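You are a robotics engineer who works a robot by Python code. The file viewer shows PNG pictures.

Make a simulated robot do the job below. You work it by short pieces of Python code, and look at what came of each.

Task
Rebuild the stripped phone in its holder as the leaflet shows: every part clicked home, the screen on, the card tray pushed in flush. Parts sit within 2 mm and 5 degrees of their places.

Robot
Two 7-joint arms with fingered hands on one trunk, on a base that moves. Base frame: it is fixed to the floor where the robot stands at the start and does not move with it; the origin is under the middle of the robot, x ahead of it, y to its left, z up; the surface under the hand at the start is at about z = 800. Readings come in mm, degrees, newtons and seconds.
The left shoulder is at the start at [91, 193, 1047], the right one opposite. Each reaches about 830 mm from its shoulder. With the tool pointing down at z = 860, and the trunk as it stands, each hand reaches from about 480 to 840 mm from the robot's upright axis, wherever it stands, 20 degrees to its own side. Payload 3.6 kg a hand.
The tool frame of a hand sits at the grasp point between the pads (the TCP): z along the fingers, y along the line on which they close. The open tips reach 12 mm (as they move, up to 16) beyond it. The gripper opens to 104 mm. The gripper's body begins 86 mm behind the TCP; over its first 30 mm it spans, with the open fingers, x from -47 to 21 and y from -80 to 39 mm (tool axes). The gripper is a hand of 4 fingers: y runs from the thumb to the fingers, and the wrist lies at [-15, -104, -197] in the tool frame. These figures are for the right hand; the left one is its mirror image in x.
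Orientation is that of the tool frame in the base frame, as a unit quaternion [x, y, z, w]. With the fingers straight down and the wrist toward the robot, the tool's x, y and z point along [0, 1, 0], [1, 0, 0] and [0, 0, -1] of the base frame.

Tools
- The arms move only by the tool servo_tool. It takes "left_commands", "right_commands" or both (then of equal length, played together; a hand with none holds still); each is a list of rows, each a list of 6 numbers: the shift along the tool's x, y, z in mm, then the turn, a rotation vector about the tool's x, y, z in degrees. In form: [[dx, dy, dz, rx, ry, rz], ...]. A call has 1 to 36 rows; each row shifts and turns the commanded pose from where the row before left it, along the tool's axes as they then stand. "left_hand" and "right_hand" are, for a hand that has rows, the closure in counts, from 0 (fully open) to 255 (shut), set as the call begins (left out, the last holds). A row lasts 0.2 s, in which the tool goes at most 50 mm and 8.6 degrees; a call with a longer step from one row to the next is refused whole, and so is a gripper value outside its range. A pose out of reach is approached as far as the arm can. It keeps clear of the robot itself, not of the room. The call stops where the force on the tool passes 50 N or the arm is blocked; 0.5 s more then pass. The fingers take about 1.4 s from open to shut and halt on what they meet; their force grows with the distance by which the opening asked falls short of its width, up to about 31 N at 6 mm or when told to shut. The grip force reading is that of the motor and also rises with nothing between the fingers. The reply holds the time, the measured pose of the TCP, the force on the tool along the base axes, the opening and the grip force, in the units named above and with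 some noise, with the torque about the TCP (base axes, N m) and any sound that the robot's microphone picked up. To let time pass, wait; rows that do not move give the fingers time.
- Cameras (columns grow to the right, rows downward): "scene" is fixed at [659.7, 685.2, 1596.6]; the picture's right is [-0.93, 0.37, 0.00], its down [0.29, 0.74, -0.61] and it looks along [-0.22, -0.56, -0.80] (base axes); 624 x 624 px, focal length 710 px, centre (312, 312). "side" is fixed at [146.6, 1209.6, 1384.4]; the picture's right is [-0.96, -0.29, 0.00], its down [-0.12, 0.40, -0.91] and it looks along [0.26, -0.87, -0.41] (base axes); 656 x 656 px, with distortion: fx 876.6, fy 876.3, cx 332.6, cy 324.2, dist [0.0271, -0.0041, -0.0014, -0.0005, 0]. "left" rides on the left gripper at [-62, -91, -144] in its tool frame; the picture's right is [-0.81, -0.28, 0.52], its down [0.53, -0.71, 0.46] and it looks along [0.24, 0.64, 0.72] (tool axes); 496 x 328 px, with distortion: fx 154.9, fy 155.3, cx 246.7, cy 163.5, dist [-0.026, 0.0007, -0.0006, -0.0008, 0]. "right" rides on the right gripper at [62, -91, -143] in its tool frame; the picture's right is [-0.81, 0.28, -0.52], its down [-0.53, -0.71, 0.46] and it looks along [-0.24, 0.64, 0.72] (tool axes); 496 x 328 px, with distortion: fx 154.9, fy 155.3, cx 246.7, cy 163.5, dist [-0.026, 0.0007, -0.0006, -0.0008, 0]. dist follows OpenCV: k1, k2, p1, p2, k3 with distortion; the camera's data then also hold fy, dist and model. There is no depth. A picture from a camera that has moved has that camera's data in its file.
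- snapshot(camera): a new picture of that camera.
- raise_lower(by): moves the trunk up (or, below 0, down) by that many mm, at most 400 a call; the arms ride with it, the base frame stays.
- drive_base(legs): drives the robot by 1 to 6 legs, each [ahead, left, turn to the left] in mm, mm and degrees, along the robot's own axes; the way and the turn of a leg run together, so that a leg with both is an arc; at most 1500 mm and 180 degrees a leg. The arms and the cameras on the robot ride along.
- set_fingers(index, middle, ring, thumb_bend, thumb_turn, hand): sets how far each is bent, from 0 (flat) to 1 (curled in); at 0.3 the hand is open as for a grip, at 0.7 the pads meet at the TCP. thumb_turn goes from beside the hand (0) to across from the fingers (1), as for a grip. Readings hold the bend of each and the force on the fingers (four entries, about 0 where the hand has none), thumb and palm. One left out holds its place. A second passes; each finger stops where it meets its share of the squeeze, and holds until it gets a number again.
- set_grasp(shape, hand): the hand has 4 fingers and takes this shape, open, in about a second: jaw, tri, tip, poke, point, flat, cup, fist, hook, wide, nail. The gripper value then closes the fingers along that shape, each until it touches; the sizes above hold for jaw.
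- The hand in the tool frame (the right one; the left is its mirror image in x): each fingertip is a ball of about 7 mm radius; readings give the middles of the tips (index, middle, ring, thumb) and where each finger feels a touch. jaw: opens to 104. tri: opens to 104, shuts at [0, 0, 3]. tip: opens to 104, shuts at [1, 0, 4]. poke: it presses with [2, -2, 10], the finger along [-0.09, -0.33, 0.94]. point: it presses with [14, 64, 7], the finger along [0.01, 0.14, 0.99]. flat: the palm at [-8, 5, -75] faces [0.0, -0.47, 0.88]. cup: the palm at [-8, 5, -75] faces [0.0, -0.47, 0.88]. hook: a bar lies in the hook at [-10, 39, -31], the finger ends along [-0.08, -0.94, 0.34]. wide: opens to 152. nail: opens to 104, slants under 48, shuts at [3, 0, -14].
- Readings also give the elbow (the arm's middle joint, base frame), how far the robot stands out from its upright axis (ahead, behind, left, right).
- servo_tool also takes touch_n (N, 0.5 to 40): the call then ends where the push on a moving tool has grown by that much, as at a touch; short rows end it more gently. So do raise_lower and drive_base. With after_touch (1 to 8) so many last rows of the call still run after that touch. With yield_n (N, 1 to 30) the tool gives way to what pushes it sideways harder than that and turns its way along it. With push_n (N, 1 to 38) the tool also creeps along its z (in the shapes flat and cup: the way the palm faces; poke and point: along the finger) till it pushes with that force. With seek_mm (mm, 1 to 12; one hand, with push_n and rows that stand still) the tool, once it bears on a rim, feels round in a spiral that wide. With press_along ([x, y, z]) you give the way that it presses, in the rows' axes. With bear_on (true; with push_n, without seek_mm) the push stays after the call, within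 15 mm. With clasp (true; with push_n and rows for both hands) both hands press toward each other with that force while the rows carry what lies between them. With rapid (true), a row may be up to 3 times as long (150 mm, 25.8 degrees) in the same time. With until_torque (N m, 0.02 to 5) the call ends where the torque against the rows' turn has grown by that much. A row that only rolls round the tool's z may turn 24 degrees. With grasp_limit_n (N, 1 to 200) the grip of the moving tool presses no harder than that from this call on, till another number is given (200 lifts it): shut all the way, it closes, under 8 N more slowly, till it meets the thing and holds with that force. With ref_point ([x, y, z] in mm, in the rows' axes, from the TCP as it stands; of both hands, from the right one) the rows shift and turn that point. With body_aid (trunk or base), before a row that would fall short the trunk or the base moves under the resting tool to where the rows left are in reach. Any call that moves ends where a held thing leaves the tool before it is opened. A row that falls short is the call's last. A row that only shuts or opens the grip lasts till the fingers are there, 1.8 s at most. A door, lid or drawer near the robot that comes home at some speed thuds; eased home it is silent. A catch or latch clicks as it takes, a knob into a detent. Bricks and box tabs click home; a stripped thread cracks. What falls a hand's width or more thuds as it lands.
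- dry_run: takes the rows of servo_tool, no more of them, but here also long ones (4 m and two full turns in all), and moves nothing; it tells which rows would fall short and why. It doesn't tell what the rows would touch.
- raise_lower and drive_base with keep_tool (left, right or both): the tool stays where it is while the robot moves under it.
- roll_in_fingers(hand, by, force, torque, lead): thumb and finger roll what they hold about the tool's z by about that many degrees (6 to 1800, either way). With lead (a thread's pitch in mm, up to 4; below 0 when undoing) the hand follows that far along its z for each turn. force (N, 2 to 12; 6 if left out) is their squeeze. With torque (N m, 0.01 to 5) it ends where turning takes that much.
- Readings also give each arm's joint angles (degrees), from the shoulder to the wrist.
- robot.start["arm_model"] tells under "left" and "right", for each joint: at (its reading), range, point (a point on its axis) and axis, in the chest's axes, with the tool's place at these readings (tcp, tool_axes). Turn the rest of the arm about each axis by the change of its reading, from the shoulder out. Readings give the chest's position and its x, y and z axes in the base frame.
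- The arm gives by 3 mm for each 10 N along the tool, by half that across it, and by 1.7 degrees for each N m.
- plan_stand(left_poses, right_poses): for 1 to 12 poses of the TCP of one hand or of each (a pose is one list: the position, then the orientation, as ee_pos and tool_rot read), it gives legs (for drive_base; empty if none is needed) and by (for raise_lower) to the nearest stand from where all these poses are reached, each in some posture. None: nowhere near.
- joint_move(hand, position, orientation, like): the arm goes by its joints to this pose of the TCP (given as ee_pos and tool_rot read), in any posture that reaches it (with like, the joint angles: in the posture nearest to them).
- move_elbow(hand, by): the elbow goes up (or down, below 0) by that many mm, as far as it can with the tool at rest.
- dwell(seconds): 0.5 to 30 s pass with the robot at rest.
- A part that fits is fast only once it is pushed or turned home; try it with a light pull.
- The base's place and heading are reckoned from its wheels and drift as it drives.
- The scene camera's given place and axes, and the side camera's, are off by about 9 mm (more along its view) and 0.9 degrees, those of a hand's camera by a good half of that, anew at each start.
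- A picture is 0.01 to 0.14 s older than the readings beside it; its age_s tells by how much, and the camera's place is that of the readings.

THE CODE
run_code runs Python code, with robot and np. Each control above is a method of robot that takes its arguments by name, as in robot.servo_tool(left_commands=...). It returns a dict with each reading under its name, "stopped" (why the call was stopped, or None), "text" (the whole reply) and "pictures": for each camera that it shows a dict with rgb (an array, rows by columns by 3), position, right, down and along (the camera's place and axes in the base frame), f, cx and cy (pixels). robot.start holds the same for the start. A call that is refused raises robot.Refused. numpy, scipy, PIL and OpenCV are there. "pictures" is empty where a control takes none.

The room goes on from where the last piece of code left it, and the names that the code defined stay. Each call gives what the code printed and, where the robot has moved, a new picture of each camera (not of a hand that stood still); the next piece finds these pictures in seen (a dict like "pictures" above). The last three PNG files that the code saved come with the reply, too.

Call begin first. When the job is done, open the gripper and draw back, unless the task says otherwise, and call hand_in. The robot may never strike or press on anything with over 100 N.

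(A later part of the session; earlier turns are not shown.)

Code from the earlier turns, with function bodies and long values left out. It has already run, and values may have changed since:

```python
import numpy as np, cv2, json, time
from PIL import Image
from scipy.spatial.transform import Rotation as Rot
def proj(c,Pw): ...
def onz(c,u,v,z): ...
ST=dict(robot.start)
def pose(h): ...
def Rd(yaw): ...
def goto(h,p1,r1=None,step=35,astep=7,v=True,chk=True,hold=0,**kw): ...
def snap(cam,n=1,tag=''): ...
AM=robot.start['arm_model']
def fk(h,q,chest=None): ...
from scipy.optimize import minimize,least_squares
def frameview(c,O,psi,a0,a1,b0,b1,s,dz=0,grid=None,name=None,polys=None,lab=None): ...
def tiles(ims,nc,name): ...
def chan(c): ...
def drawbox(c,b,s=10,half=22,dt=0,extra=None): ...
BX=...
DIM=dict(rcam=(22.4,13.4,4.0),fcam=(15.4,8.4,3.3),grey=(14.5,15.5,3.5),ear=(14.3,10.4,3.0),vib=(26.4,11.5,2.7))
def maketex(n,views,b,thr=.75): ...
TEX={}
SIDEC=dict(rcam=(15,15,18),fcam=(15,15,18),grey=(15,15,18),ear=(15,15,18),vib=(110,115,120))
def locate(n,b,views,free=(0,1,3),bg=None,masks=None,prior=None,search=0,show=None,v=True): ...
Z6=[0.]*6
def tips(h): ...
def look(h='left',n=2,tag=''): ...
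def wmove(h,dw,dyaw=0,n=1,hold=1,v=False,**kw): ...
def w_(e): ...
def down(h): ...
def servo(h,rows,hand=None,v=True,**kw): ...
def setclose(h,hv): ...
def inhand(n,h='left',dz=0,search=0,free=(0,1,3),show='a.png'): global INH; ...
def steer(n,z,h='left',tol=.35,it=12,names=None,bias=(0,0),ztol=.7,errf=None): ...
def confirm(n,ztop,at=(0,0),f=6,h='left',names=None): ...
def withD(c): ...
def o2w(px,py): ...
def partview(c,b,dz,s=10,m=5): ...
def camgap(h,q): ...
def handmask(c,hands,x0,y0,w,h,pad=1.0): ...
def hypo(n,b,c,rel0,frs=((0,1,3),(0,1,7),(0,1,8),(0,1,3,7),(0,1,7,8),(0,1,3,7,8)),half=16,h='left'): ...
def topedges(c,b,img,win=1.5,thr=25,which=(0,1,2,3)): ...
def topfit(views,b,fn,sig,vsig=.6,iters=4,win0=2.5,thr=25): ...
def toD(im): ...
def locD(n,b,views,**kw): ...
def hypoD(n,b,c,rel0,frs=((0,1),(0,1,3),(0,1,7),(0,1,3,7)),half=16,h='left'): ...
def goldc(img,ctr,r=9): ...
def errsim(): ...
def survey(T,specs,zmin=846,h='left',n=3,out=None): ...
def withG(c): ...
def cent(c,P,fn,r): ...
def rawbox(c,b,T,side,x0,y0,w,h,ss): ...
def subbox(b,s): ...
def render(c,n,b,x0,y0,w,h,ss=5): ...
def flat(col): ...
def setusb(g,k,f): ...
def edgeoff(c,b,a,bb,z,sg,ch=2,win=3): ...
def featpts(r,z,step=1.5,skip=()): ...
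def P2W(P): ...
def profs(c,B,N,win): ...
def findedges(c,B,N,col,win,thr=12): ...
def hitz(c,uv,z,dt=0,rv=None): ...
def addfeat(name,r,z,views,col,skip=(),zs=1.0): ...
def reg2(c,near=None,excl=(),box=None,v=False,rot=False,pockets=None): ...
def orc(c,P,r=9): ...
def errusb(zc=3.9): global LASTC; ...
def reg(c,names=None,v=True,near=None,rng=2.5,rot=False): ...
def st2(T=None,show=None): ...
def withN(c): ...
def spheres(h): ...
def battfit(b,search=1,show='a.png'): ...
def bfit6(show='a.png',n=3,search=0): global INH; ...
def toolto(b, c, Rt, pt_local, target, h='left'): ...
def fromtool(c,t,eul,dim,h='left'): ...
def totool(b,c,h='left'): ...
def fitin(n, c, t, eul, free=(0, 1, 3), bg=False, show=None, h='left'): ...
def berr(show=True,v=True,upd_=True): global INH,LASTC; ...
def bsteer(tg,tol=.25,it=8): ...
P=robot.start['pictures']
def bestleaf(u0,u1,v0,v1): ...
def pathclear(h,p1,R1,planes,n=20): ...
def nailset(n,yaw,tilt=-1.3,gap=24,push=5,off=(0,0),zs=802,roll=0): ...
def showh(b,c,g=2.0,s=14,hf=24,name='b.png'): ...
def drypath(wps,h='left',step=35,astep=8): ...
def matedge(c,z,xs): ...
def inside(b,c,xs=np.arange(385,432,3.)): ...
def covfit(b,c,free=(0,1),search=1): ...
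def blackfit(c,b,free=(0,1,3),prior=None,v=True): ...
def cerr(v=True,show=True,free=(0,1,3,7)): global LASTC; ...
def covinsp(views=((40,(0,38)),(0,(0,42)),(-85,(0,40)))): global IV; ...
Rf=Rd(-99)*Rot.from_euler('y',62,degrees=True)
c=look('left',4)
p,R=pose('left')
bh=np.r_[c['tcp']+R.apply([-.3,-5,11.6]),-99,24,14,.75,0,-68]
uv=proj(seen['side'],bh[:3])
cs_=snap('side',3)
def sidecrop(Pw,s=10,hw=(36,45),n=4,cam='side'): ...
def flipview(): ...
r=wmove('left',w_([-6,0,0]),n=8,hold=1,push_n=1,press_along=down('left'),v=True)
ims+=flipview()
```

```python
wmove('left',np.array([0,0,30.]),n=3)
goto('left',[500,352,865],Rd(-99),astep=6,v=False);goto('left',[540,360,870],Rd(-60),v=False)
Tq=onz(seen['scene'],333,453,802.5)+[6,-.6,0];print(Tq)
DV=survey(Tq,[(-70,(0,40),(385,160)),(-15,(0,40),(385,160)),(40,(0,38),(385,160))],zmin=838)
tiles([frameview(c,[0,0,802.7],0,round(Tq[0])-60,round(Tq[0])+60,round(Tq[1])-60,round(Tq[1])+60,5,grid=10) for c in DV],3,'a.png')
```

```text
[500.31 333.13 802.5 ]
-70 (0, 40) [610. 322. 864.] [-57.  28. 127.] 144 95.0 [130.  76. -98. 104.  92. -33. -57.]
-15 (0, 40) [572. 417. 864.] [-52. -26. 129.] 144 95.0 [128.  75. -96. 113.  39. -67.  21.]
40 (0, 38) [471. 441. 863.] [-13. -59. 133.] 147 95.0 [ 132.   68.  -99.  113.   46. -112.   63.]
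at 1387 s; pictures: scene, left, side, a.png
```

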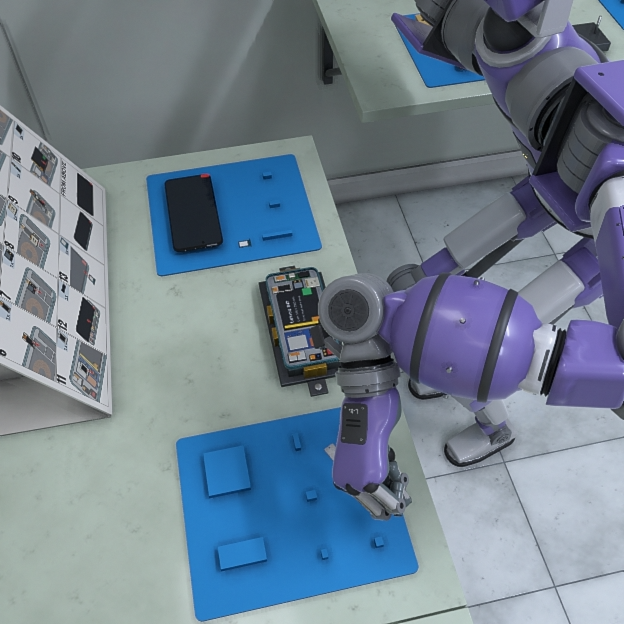

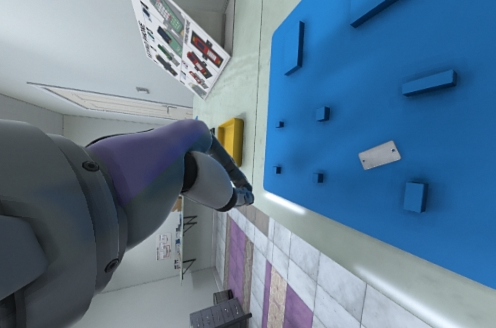

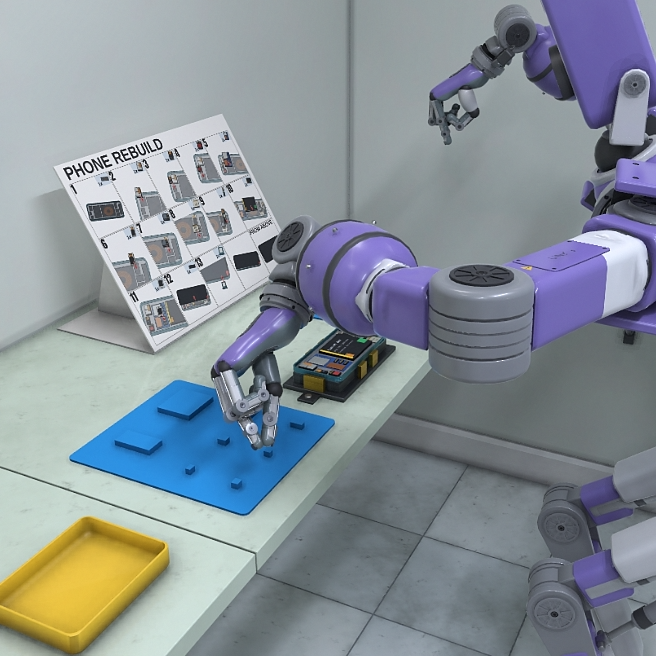

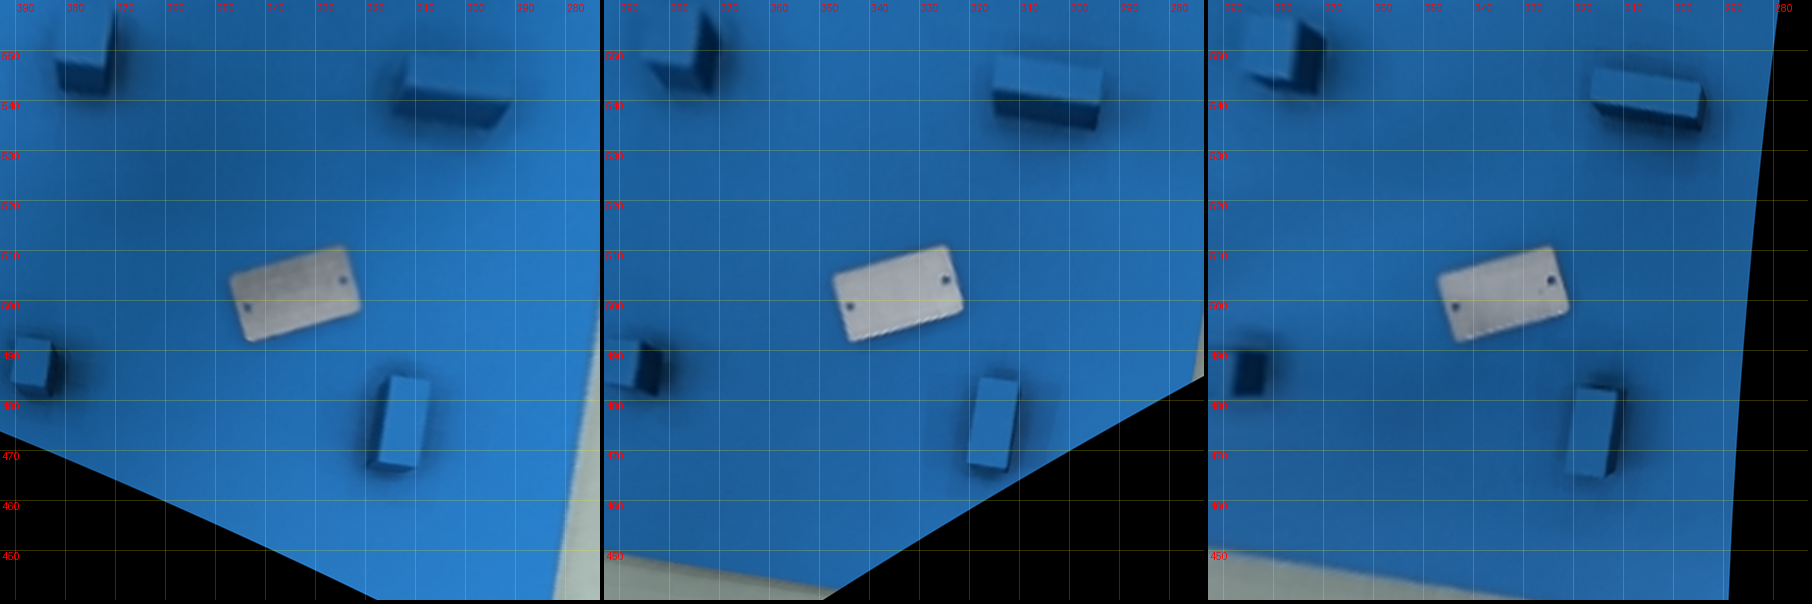

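```python
b0=np.array([501.3,334,802,-74.5,24,14,.75,0,0])
bU,DVr=topfit(DV,b0,lambda c:-chan(c),[2,2,0,3,0,0,0,0,0],thr=25)
TEX['covB']=maketex('covB',DVr,bU);DIM['covB']=DIM['cover'];SIDEC['covB']=SIDEC['cover'];BX['covB']=bU.copy()
setclose('left',228)
goto('left',[540,370,860],Rd(-30),v=False)
def probe(pxy,R,push=2,z0=822):
    goto('left',[pxy[0],pxy[1],z0],R,v=False,step=12)
    wmove('left',np.array([0,0,-12.]),n=16,hold=0,touch_n=1.5);rs=[];zs=[]
    for i in range(5):
        r=servo('left',[Z6]*2,push_n=push,press_along=down('left'),v=False);zs.append(pose('left')[0][2])
        if r.get('left_touch'): rs.append(r['left_touch'])
    for f_ in (0,3):
        a=[x[f_] for x in rs if x[f_] is not None]
        if a: print(' finger',f_,len(a),np.mean(a,0).round(1),ST['left_fingertips'][f_],ST['left_finger forces'][0 if f_==0 else 4],'z',np.mean(zs).round(1))
    wmove('left',np.array([0,0,8.]),n=2)
for tl in (7,3.5,0):
    R=Rd(-74.5)*Rot.from_euler('x',tl,degrees=True)*Rot.from_euler('y',-28,degrees=True)
    if tl==7: goto('left',[530,345,845],R,v=False);print(ST['left_joint angles'])
    print(tl);probe([529,345],R)
```

```text
topfit [500.87 333.89 802.   -74.52  24.    14.     0.75   0.     0.  ] med 0.05 n 192 
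 [[0.3, -0.5, -1.5], [0.1, -0.0, -1.4], [-0.3, 0.7, -1.4]]
covB [1.4 1.5 1.4]
[122.0, 47.4, -88.4, 43.2, 125.4, -103.7, -63.8]
7
t=1396.8 pos=[530.8, 344.1, 815.6] F=[-0.9, 0.7, 0.0] w=10.2 gf=0.1 STOP: stopped in row 9 (left hand): the force on the tool changed by as much as was asked; the commanded pose now li | left_touch: [[4.2, 13.2, 11.0], None, None, None]
 finger 0 5 [ 4.9 13.1 11.2] [-1.2, 12.7, 3.3] 2.3 z 815.9
3.5
t=1403.7 pos=[528.8, 346.0, 816.1] F=[0.2, 0.3, 1.4] w=8.5 gf=0.1 STOP: stopped in row 9 (left hand): the force on the tool changed by as much as was asked; the commanded pose now li | left_touch: [[4.8, 14.1, 12.6], None, None, None]
 finger 0 5 [ 5.1 13.3 11.5] [-1.2, 13.0, 3.7] 2.4 z 815.7
0
t=1411.6 pos=[529.7, 344.6, 816.0] F=[-0.3, -0.3, -0.9] w=11.4 gf=0.0 STOP: stopped in row 11 (left hand): the force on the tool changed by as much as was asked; the commanded pose now l
 finger 3 5 [  6.  -14.9  11.2] [0.2, -13.6, 2.3] 1.0 z 815.8
at 1416 s; pictures: scene, left, side
```

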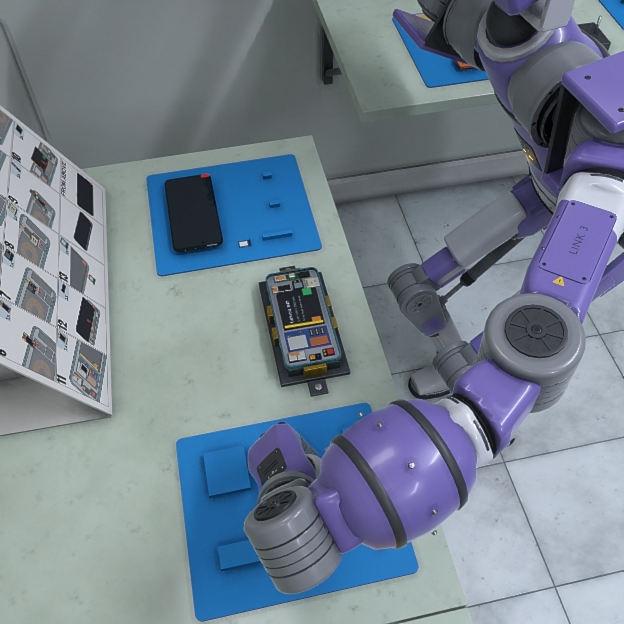

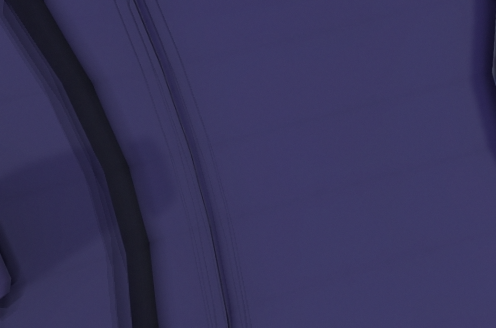

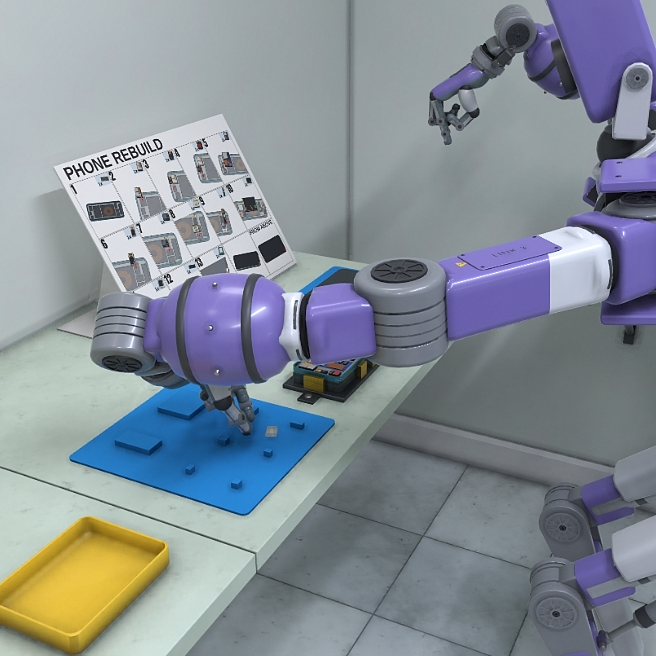

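```python
goto('left',[530,345,850],Rd(-60),v=False);goto('left',[510,340,860],Rd(30),v=False)
Rq=Rd(bU[3]+180)*Rot.from_euler('x',1.7,degrees=True)*Rot.from_euler('y',-28,degrees=True);NM=np.array([5.5,-.85,11.25])
G0=np.r_[bU[:2],803]+Rd(bU[3]+180).apply([1.5,0,0]);pq=G0-Rq.apply(NM)
print(drypath([(pq+[0,0,35],Rq),(pq,Rq)]))
setclose('left',216)
goto('left',pq+[0,0,35],Rq,v=False);print(ST['left_joint angles'],camgap('left',np.array(ST['left_joint angles'])),tips('left'))
goto('left',pq+[0,0,8],Rq,v=False,step=8,hold=2)
c=look('left',4);b=locate('covB',bU,[c],bg=True,masks=[c['occ']],search=2,free=(0,1));print(c['tcp']+pose('left')[1].apply(NM)-b[:3]-(G0-bU[:3])*[1,1,0])
showh(b,c,g=1.5,s=12,hf=28)
```

```text
(11, 'every row is in reach\nleft fingertips at the last pose, as now bent (base frame): [[496.0, 348.0, 811.0], [469.0, 324.0, 852.0], [452.0, 316.0, 853.0], [502.0, 323.0, 812.0]]')
[127.2, 61.5, -97.0, 124.8, 55.0, -115.7, 172.7] (np.float64(95.0521752752223), np.float64(1.0)) idx [-0.9 14.4  4. ] th [ -0.1 -16.    3.9] ff [0.0, 0.1, 0.0, 0.0, 0.0, 0.0]
covB -> [503.33 333.99 802.   -74.52] [0. 0.] rms [18.1]
[-1.71 -0.84  8.2 ]
at 1426 s; pictures: scene, left, side, b.png
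```

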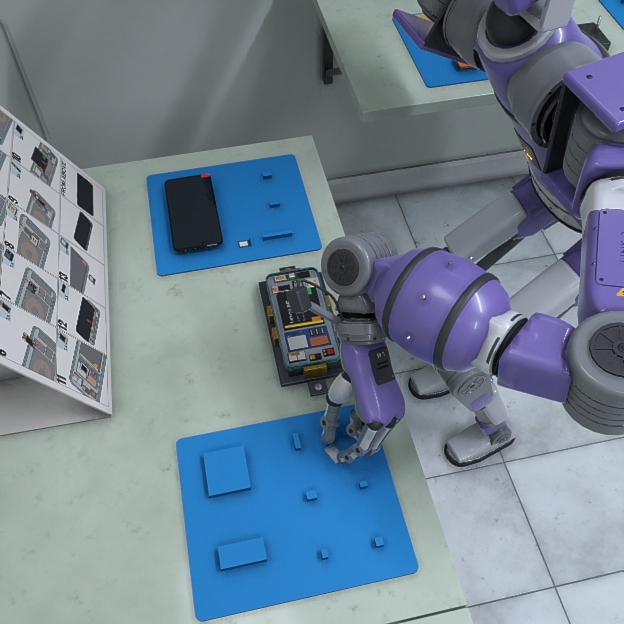

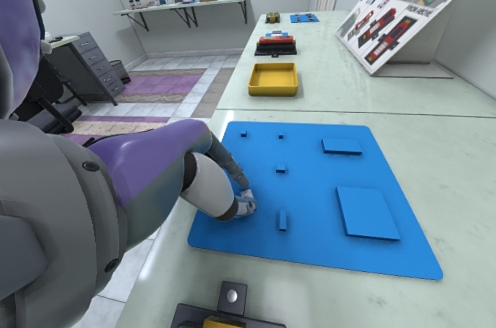

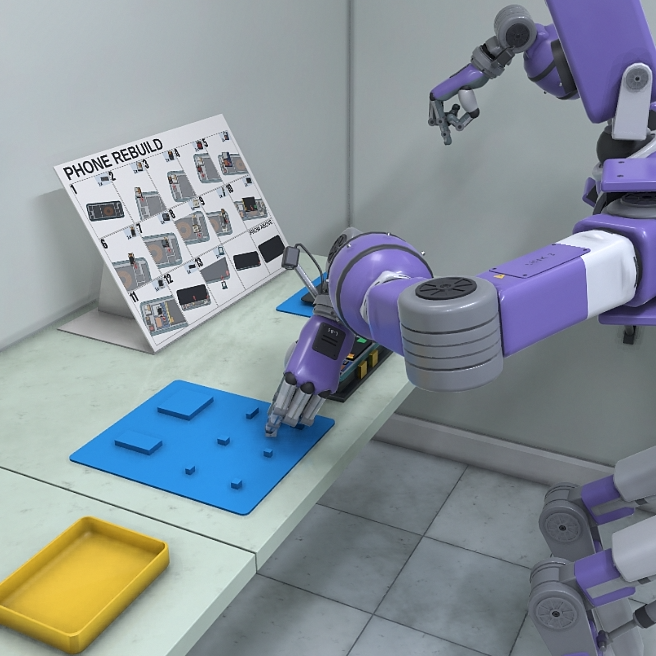

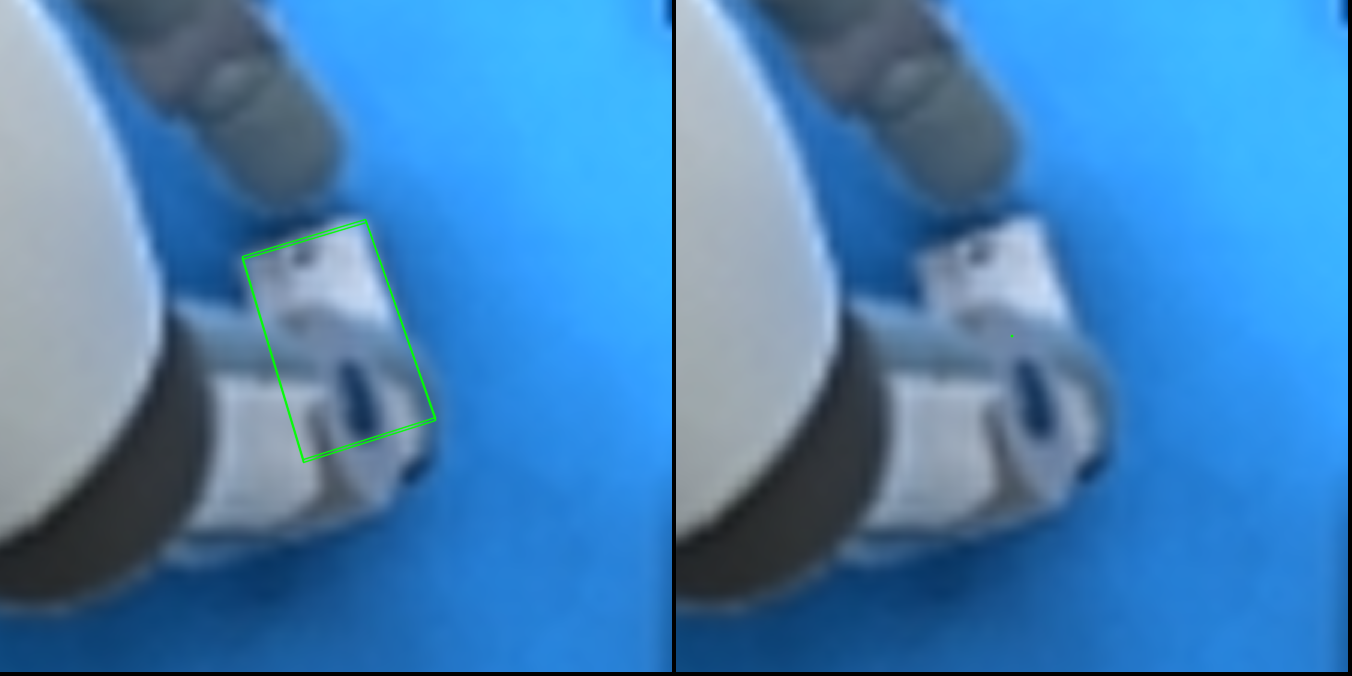

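```python
wmove('left',np.array([.8,.7,-3.]),n=2)
r=wmove('left',np.array([0,0,-9.]),n=16,hold=0,touch_n=1.5,v=True)
r=servo('left',[Z6]*5,push_n=3.5,press_along=down('left'));print(tips('left'),r.get('left_touch'))
r=servo('left',[Z6]*7,hand=255,push_n=3.5,press_along=down('left'),grasp_limit_n=2.5);print(tips('left'),r.get('left_touch'))
c=look('left',4);showh(b,c,g=1.5,s=12,hf=28,name='c.png')
r=wmove('left',np.array([0,0,5.]),n=3,hold=4,v=True);print(tips('left'),r.get('left_touch'))
tiles(flipview(),3,'a.png')
```

```text
t=1429.1 pos=[497.9, 334.8, 816.1] F=[0.0, -0.2, 0.7] w=14.9 gf=0.0 STOP: stopped in row 9 (left hand): the force on the tool changed by as much as was asked; the commanded pose now li | left_touch: [[5.3, 13.9, 10.5], None, None, None]
t=1430.6 pos=[499.2, 335.0, 815.9] F=[-1.0, 0.1, 1.7] w=17.1 gf=0.0 meanF=[-0.39, 0.5, 3.41] | left_touch: [[5.0, 16.3, 11.2], None, None, None]
idx [-1.5 14.5  3.9] th [ -0.1 -16.    3.9] ff [2.5, 0.0, 0.0, 0.0, 0.0, 0.0] [[5.0, 16.3, 11.2], None, None, None]
t=1432.8 pos=[499.4, 335.2, 816.3] F=[-0.9, -0.4, 4.7] w=1.9 gf=2.7 meanF=[-0.77, 1.16, 3.04] | left_touch: [[4.0, 13.0, 11.9], None, None, [6.1, -11.8, 11.9]]
idx [-1.  10.   5.3] th [-0.6 -9.8  2.5] ff [5.2, 0.2, 0.1, 0.1, 3.5, 0.0] [[4.0, 13.0, 11.9], None, None, [6.1, -11.8, 11.9]]
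t=1434.3 pos=[500.2, 335.2, 820.7] F=[-0.6, 0.4, 0.9] w=1.7 gf=2.9 meanF=[-0.23, 0.17, 0.01] | left_touch: [[3.8, 10.6, 12.0], None, None, [5.7, -12.9, 12.2]]
idx [-1.  10.   5.3] th [  0.3 -10.7   4.5] ff [2.6, 0.1, 0.1, 0.0, 2.6, 0.1] [[3.8, 10.6, 12.0], None, None, [5.7, -12.9, 12.2]]
idx [-1.  10.   5.3] th [  0.3 -10.7   4.5] ff [2.6, 0.1, 0.1, 0.0, 2.6, 0.1] [[3.8, 10.6, 12.0], None, None, [5.7, -12.9, 12.2]] [500.2 335.2 820.7] [-0.6, 0.4, 0.9]
at 1434 s; pictures: scene, left, side, c.png, a.png
```

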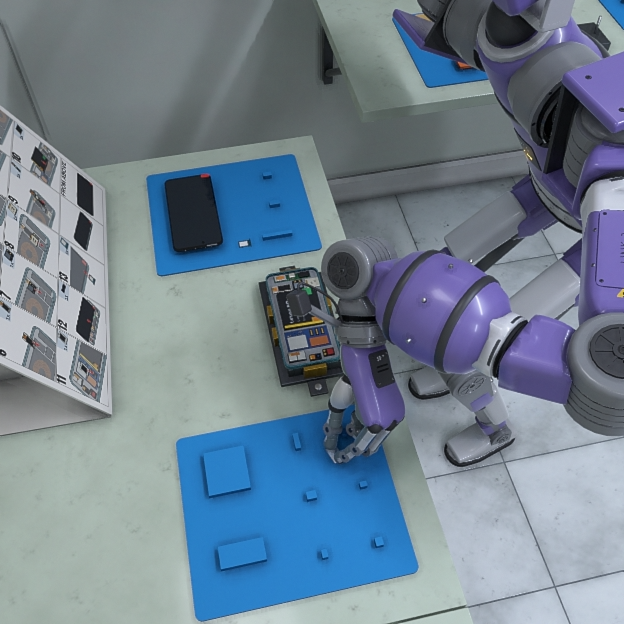

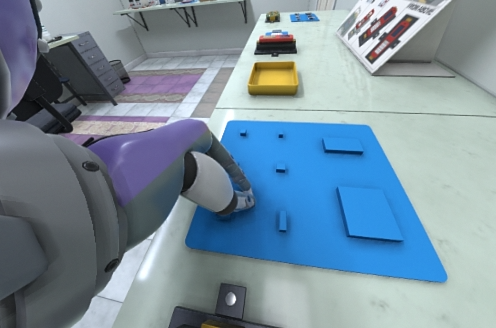

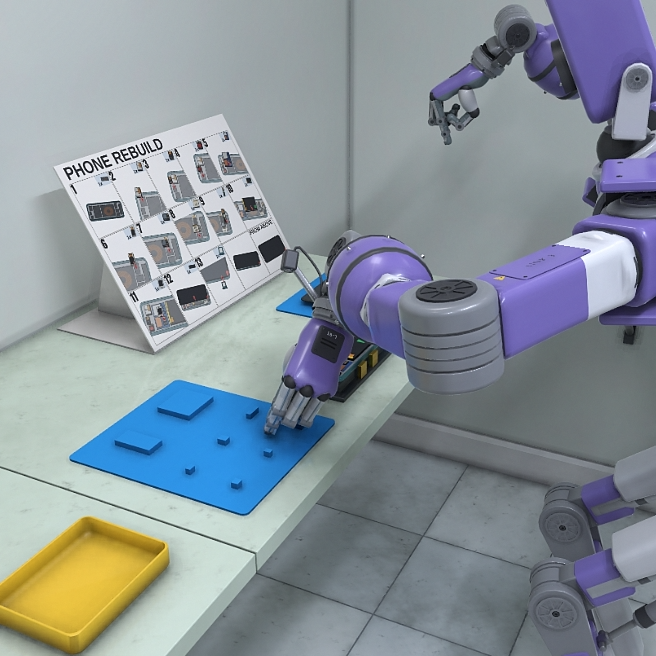

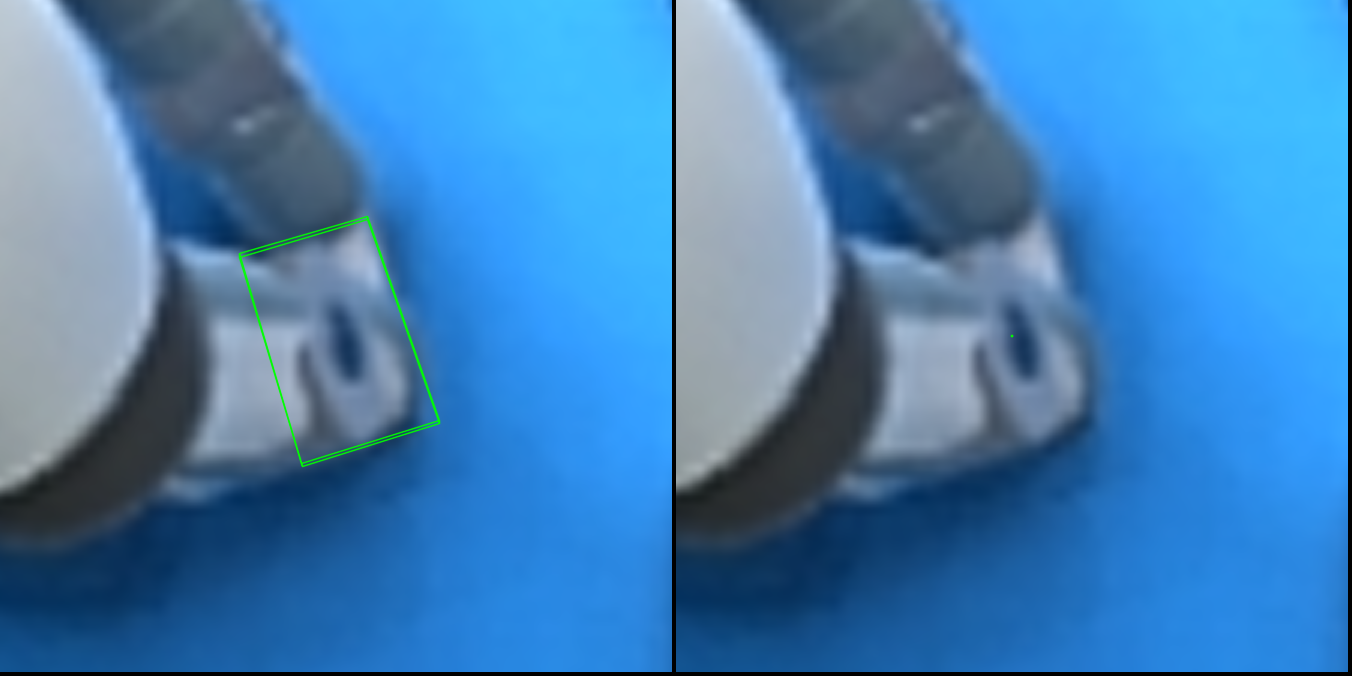

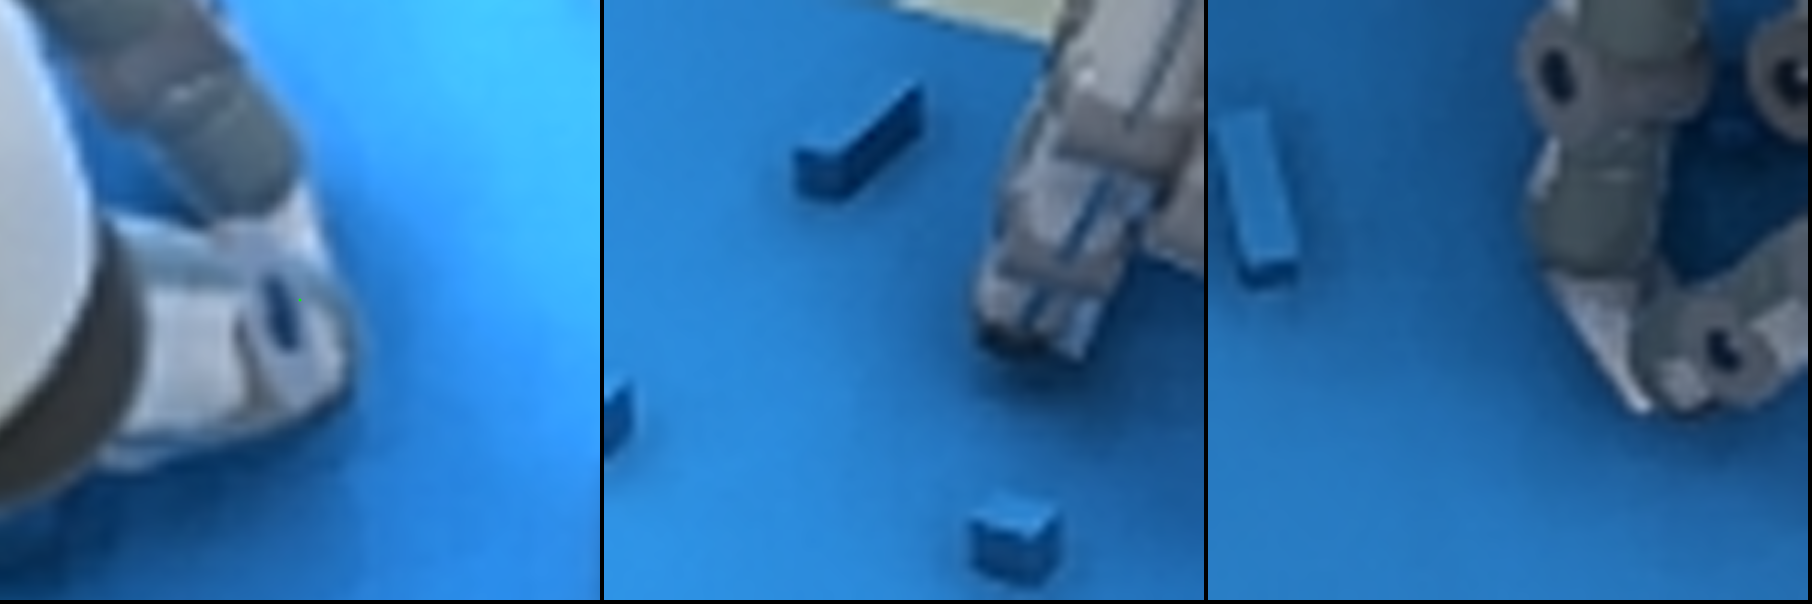

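```python
Rf=Rd(-99)*Rot.from_euler('y',80,degrees=True)
wps=[([505,345,828],Rq),([505,350,830],Rd(10)),([500,352,830],Rd(-80)*Rot.from_euler('y',10,degrees=True)),([480,357,832],Rd(-99)*Rot.from_euler('y',45,degrees=True)),([474,358,830],Rf)]
print(drypath([([500,352,830],Rd(10)),([500,352,830],Rd(-80)),([474,358,830],Rf),([474,358,810],Rf)],astep=8.5))
for p_,R_ in wps:
    r=goto('left',p_,R_,astep=5,step=10,v=False);print(ST['left_finger forces'],ST['left_joint angles'])
    if r['stopped'] or ST['left_finger forces'][0]<1: break
servo('left',[Z6]*2,v=False)
tiles(flipview(),3,'a.png')
```

```text
(34, 'left hand would fall short: row 33, 34 (row 33: joint 1, 3, 7 at its end (1 is at the shoulder); short by 1.0 mm and 3.0 degrees; another posture of the arm reaches the last pose; with body_aid the robot looks for a place from which the rows are in reach)\nleft fingertips at the last pose, as now ben')
[2.5, 0.0, 0.0, 0.1, 2.6, 0.1] [119.7, 62.2, -92.9, 122.1, 49.8, -113.8, 170.3]
[2.5, 0.0, 0.0, 0.0, 2.5, 0.0] [122.9, 84.2, -91.0, 121.6, 58.1, -63.3, 55.4]
[2.5, 0.0, 0.1, 0.0, 2.5, 0.0] [120.3, 79.1, -88.6, 93.3, 121.7, -65.5, -77.5]
[2.5, 0.1, 0.1, 0.0, 2.5, 0.2] [112.3, 95.5, -90.8, 106.4, 142.0, -45.1, -132.8]
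DRY: left hand would fall short: row 7 (row 7: joint 1, 3, 7 at its end (1 is at the shoulder); short by 1.0 mm and 4.0 degrees; another posture of the arm reaches the last pose; with body_aid the robot looks for a place from which the rows are in reach)
left fingertips at the last pose, as now bent (base frame): [[477.0, 347.0, 828.0], [426.0, 370.0, 848.0], [422.0, 373.0, 865.0], [479.0, 367.0, 829.0]]
Traceback (most recent call last):
  File "code236", line 6, in <module>
    r=goto('left',p_,R_,astep=5,step=10,v=False);print(ST['left_finger forces'],ST['left_joint angles'])
  File "code5", line 20, in goto
    print('DRY:',o['text']);raise RuntimeError('unreachable')
                            ^^^^^^^^^^^^^^^^^^^^^^^^^^^^^^^^^
RuntimeError: unreachable
at 1446 s; pictures: scene, left, side
```

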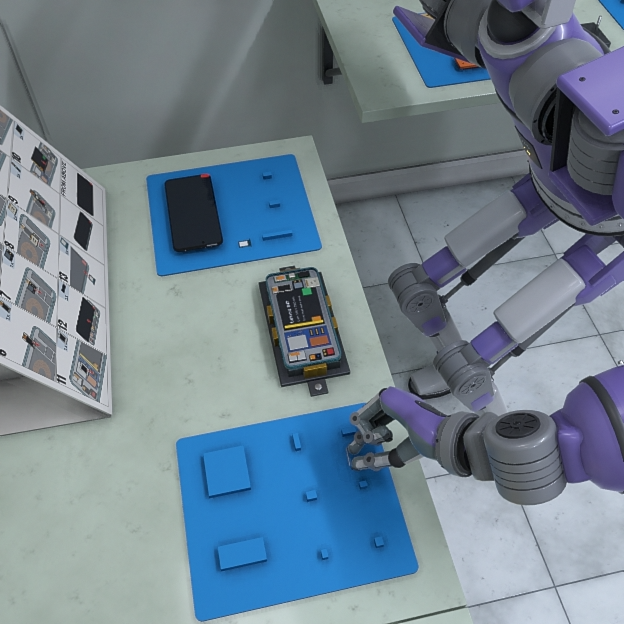

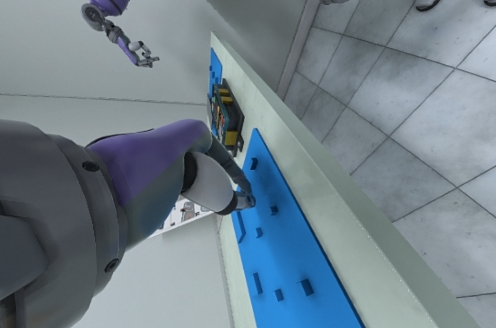

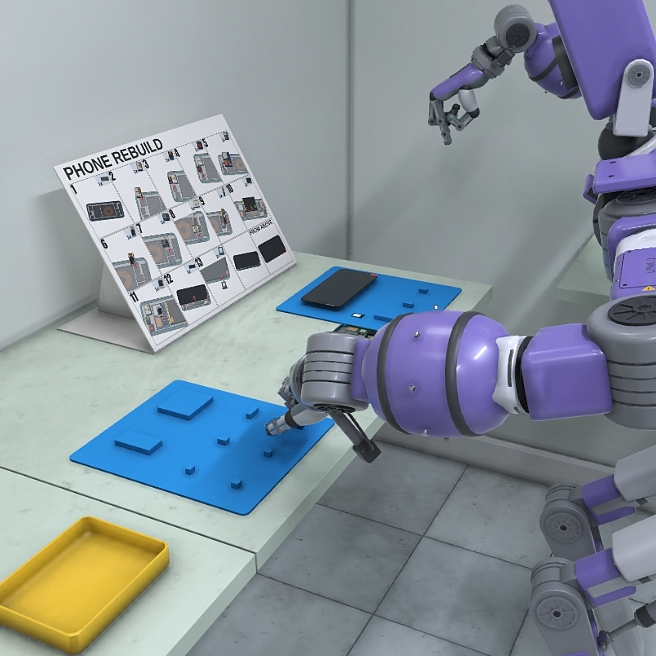

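```python
for y_ in (-99,-92,-85,-78):
    for rl in (78,84):
        Rf=Rd(y_)*Rot.from_euler('y',rl,degrees=True)
        print(y_,rl,drypath([([474,358,830],Rf),([474,358,810],Rf)],astep=4,step=10)[1][:130])
tiles(flipview(),3,'a.png')
```

```text
-99 78 left hand would fall short: row 10, 11 (row 10: joint 1, 3, 7 at its end (1 is at the shoulder); short by 8.0 mm and 0.0 degrees; 
-99 84 left hand would fall short: row 9, 10, 11, 12 (row 9: joint 1, 3, 7 at its end (1 is at the shoulder); short by 1.0 mm and 3.0 deg
-92 78 left hand would fall short: row 10, 11 (row 10: joint 1, 3 at its end (1 is at the shoulder); short by 11.0 mm and 0.0 degrees; an
-92 84 left hand would fall short: row 10, 11, 12 (row 10: joint 1, 3, 7 at its end (1 is at the shoulder); short by 1.0 mm and 4.0 degre
-85 78 left hand would fall short: row 10, 11 (row 10: joint 3, 7 at its end (1 is at the shoulder); short by 6.0 mm and 0.0 degrees; ano
-85 84 left hand would fall short: row 11, 12, 13 (row 11: joint 3, 7 at its end (1 is at the shoulder); short by 1.0 mm and 3.0 degrees;
-78 78 left hand would fall short: row 11, 12 (row 11: joint 3, 7 at its end (1 is at the shoulder); short by 8.0 mm and 0.0 degrees; ano
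-78 84 left hand would fall short: row 11, 12, 13 (row 11: joint 3, 7 at its end (1 is at the shoulder); short by 1.0 mm and 4.0 degrees;
idx [-1.  10.   5.3] th [ -0.6 -10.1   3.2] ff [2.5, 0.1, 0.1, 0.0, 2.5, 0.2] [[3.4, 11.8, 11.4], None, None, [5.3, -12.7, 12.2]] [481.  357.  831.6] [-1.2, -0.2, 1.0]
at 1446 s; pictures: scene, side, a.png
```

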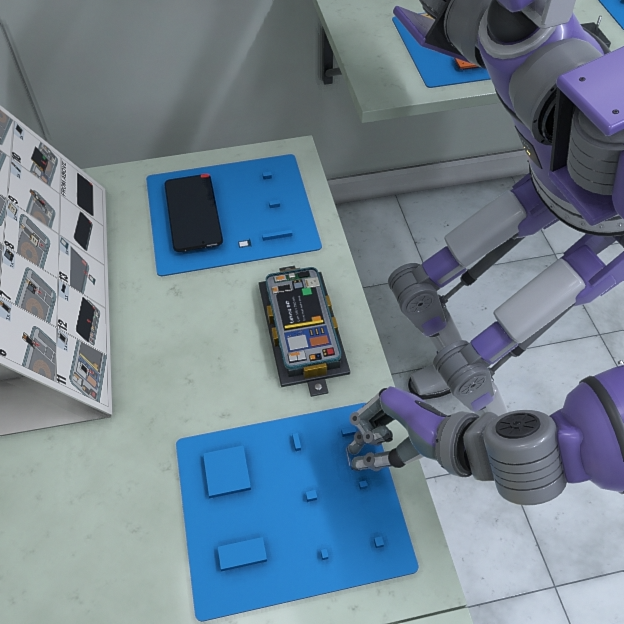

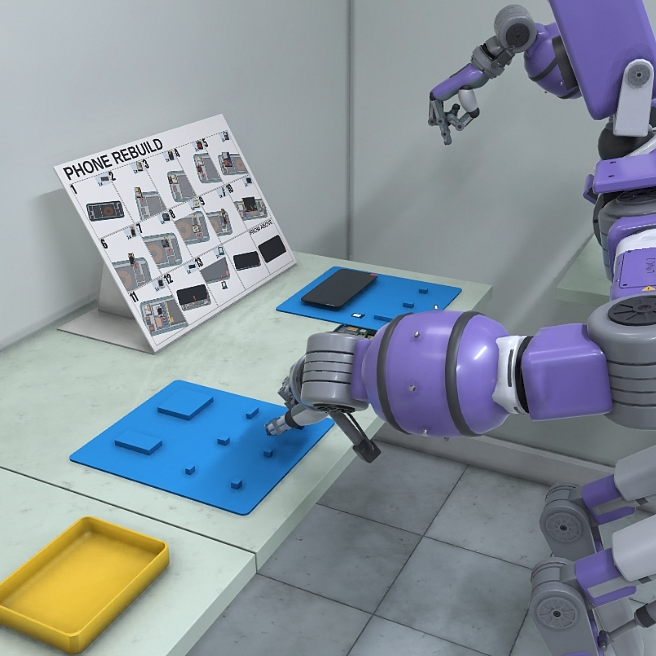

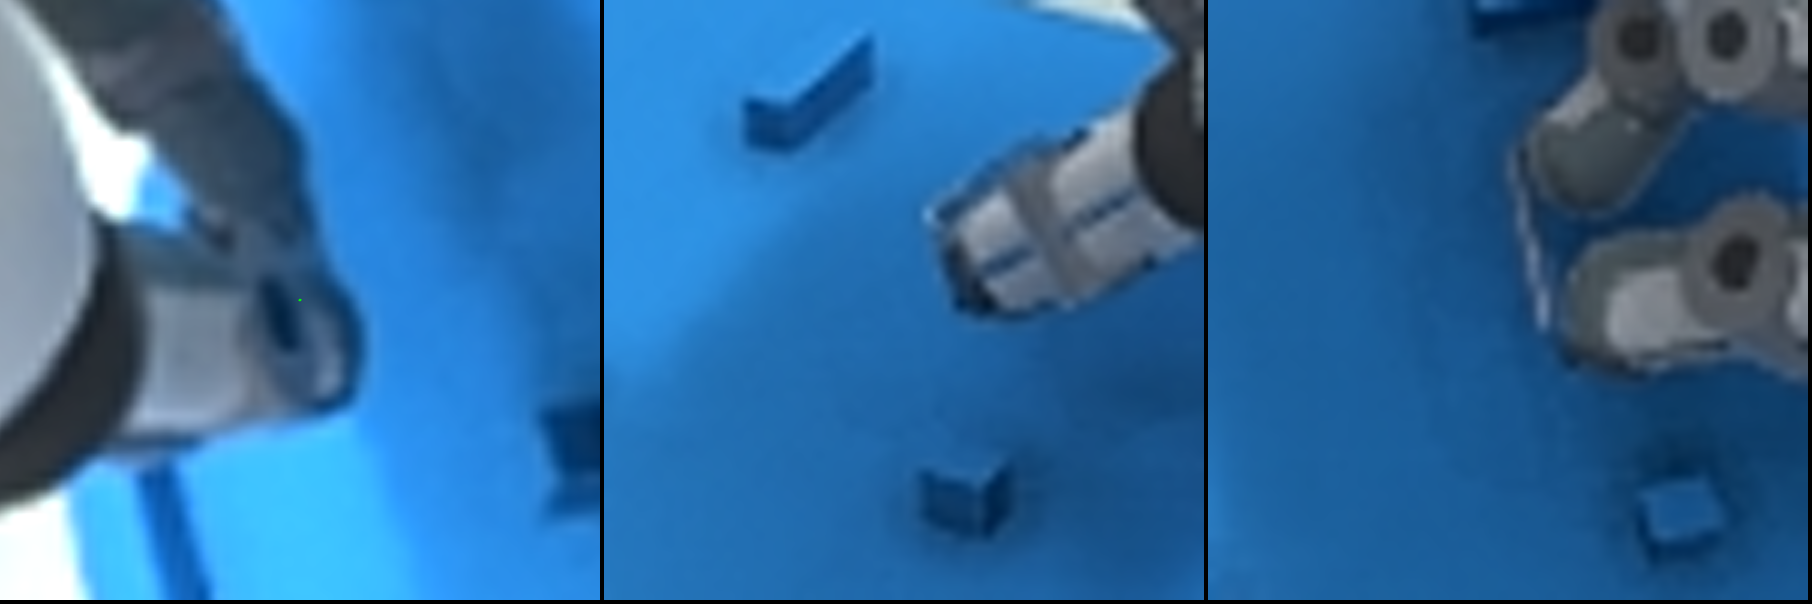

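```python
print(AM['left']['range'],ST['left_joint angles'],ST['left_elbow'])
def selfmotion(p,R,q,h='left',n=14,st=6,sgn=1):
    out=[];q=np.array(q,float)
    for i in range(n):
        def F(q_): a,b_,J=fk(h,q_);return np.r_[a-p,Rot.from_matrix(b_.T@R.as_matrix()).as_rotvec()*200]
        o=least_squares(lambda x:np.r_[F(x),(x-q)*.02],q);q=o.x;Jm=np.array([(F(q+np.eye(7)[k]*.01)-F(q))/.01 for k in range(7)]).T
        nv=np.linalg.svd(Jm)[2][-1]
        if i==0: nv*=np.sign(nv[0])*sgn
        else: nv*=np.sign(nv@last)
        last=nv;out.append((q.round(),fk(h,q)[2][3].round()));q=q+nv*st*2
    return out
Rf=Rd(-92)*Rot.from_euler('y',80,degrees=True)
for sg in (1,-1):
    for q,e in selfmotion(np.array([474,358,812.]),Rf,[119.5,98.5,-104.3,107.8,163.6,-36.9,-165.8],sgn=sg,n=9): print(q,e)
    print()
```

```text
[[-66.0, 170.0], [-23.0, 147.0], [-147.0, 147.0], [2.0, 144.0], [-164.0, 164.0], [-115.0, 115.0], [-172.0, 172.0]] [112.3, 95.5, -90.8, 106.4, 142.0, -45.1, -132.8] [90.5, 508.0, 1050.2]
[ 162.  114. -151.  111.  171.  -32. -196.] [ 15. 484. 963.]
[ 166.  117. -152.  111.  163.  -32. -189.] [ 10. 477. 947.]
[ 170.  120. -152.  111.  155.  -34. -182.] [  5. 469. 930.]
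[ 173.  124. -152.  111.  147.  -36. -176.] [  1. 459. 912.]
[ 177.  128. -151.  111.  139.  -39. -169.] [ -1. 447. 893.]
[ 181.  132. -151.  111.  131.  -43. -163.] [ -1. 433. 872.]
[ 185.  137. -149.  111.  124.  -48. -158.] [  2. 416. 850.]
[ 189.  142. -147.  111.  117.  -53. -154.] [  8. 396. 827.]
[ 194.  148. -145.  111.  111.  -60. -151.] [ 18. 374. 806.]

[ 162.  114. -151.  111.  171.  -32. -196.] [ 15. 484. 963.]
[ 158.  111. -149.  111.  179.  -31. -203.] [ 22. 489. 977.]
[ 153.  108. -147.  111.  187.  -31. -210.] [ 29. 494. 991.]
[ 147.  106. -144.  111.  194.  -32. -216.] [  36.  498. 1004.]
[ 140.  104. -139.  111.  201.  -33. -221.] [  44.  500. 1016.]
[ 132.  102. -133.  111.  206.  -34. -225.] [  50.  502. 1026.]
[ 124.  100. -127.  111.  210.  -35. -229.] [  57.  504. 1034.]
[ 116.   99. -120.  111.  214.  -36. -232.] [  62.  504. 1041.]
[ 107.   99. -113.  111.  216.  -37. -234.] [  67.  505. 1047.]
at 1446 s; pictures: none, as the robot has not moved
```

```python
def RR(y_,rl,tl=0): return Rd(y_)*Rot.from_euler('x',tl,degrees=True)*Rot.from_euler('y',rl,degrees=True)
for y_ in (-125,-110,-99,-85,-70,-55,-40):
    s=[]
    for rl in (68,74,80):
        t=drypath([([478,358,830],RR(y_,45)),([474,358,830],RR(y_,rl)),([474,358,812],RR(y_,rl))],astep=5,step=10)[1];s.append(t.startswith('every'))
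    print(y_,s)
for yv in (-40,-55,-70):
  for rv in (50,65,80):
    t=drypath([([480,358,835],RR(yv,rv)),([474,358,830],RR(-92,80)),([474,358,812],RR(-92,80))],astep=5,step=10);print(yv,rv,t[0],t[1][:90])
```

```text
-125 [True, True, True]
-110 [False, False, False]
-99 [True, False, False]
-85 [True, True, False]
-70 [True, True, True]
-55 [True, True, True]
-40 [True, True, True]
-40 50 26 every row is in reach
left fingertips at the last pose, as now bent (base frame): [[478.0,
-40 65 26 every row is in reach
left fingertips at the last pose, as now bent (base frame): [[478.0,
-40 80 27 every row is in reach
left fingertips at the last pose, as now bent (base frame): [[478.0,
-55 50 21 every row is in reach
left fingertips at the last pose, as now bent (base frame): [[478.0,
-55 65 20 every row is in reach
left fingertips at the last pose, as now bent (base frame): [[478.0,
-55 80 22 every row is in reach
left fingertips at the last pose, as now bent (base frame): [[478.0,
-70 50 16 every row is in reach
left fingertips at the last pose, as now bent (base frame): [[478.0,
-70 65 15 every row is in reach
left fingertips at the last pose, as now bent (base frame): [[478.0,
-70 80 17 every row is in reach
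left fingertips at the last pose, as now bent (base frame): [[478.0,
at 1446 s; pictures: scene, side
```

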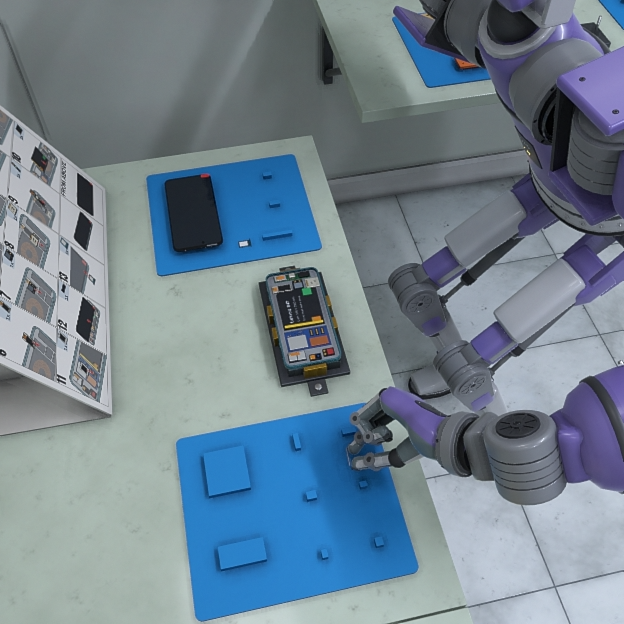

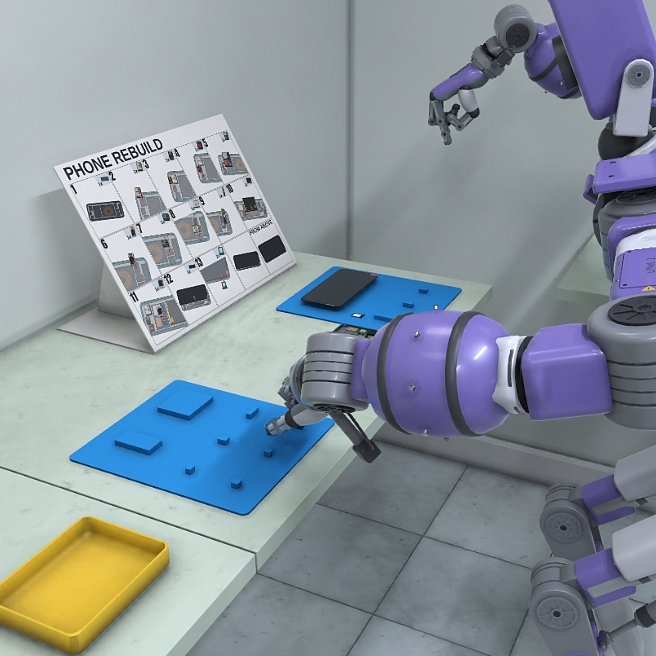

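```python
for p_,R_ in (([480,358,835],RR(-70,65)),([474,358,830],RR(-92,80))):
    r=goto('left',p_,R_,astep=4,step=10,v=False);print(ST['left_finger forces'],ST['left_joint angles'],ST['left_elbow'])
    if r['stopped'] or ST['left_finger forces'][0]<1: break
servo('left',[Z6]*2,v=False)
tiles(flipview(),3,'a.png')
```

```text
[2.6, 0.0, 0.0, 0.0, 2.5, 0.0] [101.8, 103.2, -97.1, 130.2, 134.3, 11.3, -130.8] [49.2, 502.7, 1068.2]
t=1449.1 pos=[476.7, 358.7, 835.2] F=[0.0, 0.1, -0.1] w=1.3 gf=2.2 STOP: stopped in row 5 (left hand): the held thing left the tool; the commanded pose is now the measured one
[0.0, 0.0, 0.1, 0.0, 0.0, 0.0] [98.3, 103.5, -98.5, 123.9, 63.1, 18.0, -68.3] [47.0, 503.7, 1067.6]
idx [-0.2  6.4  5. ] th [ 0.3 -6.6  2. ] ff [0.0, 0.0, 0.0, 0.0, 0.2, 0.0] None [476.8 358.9 835.2] [-0.5, 0.1, -1.1]
at 1450 s; pictures: scene, left, side, a.png
```

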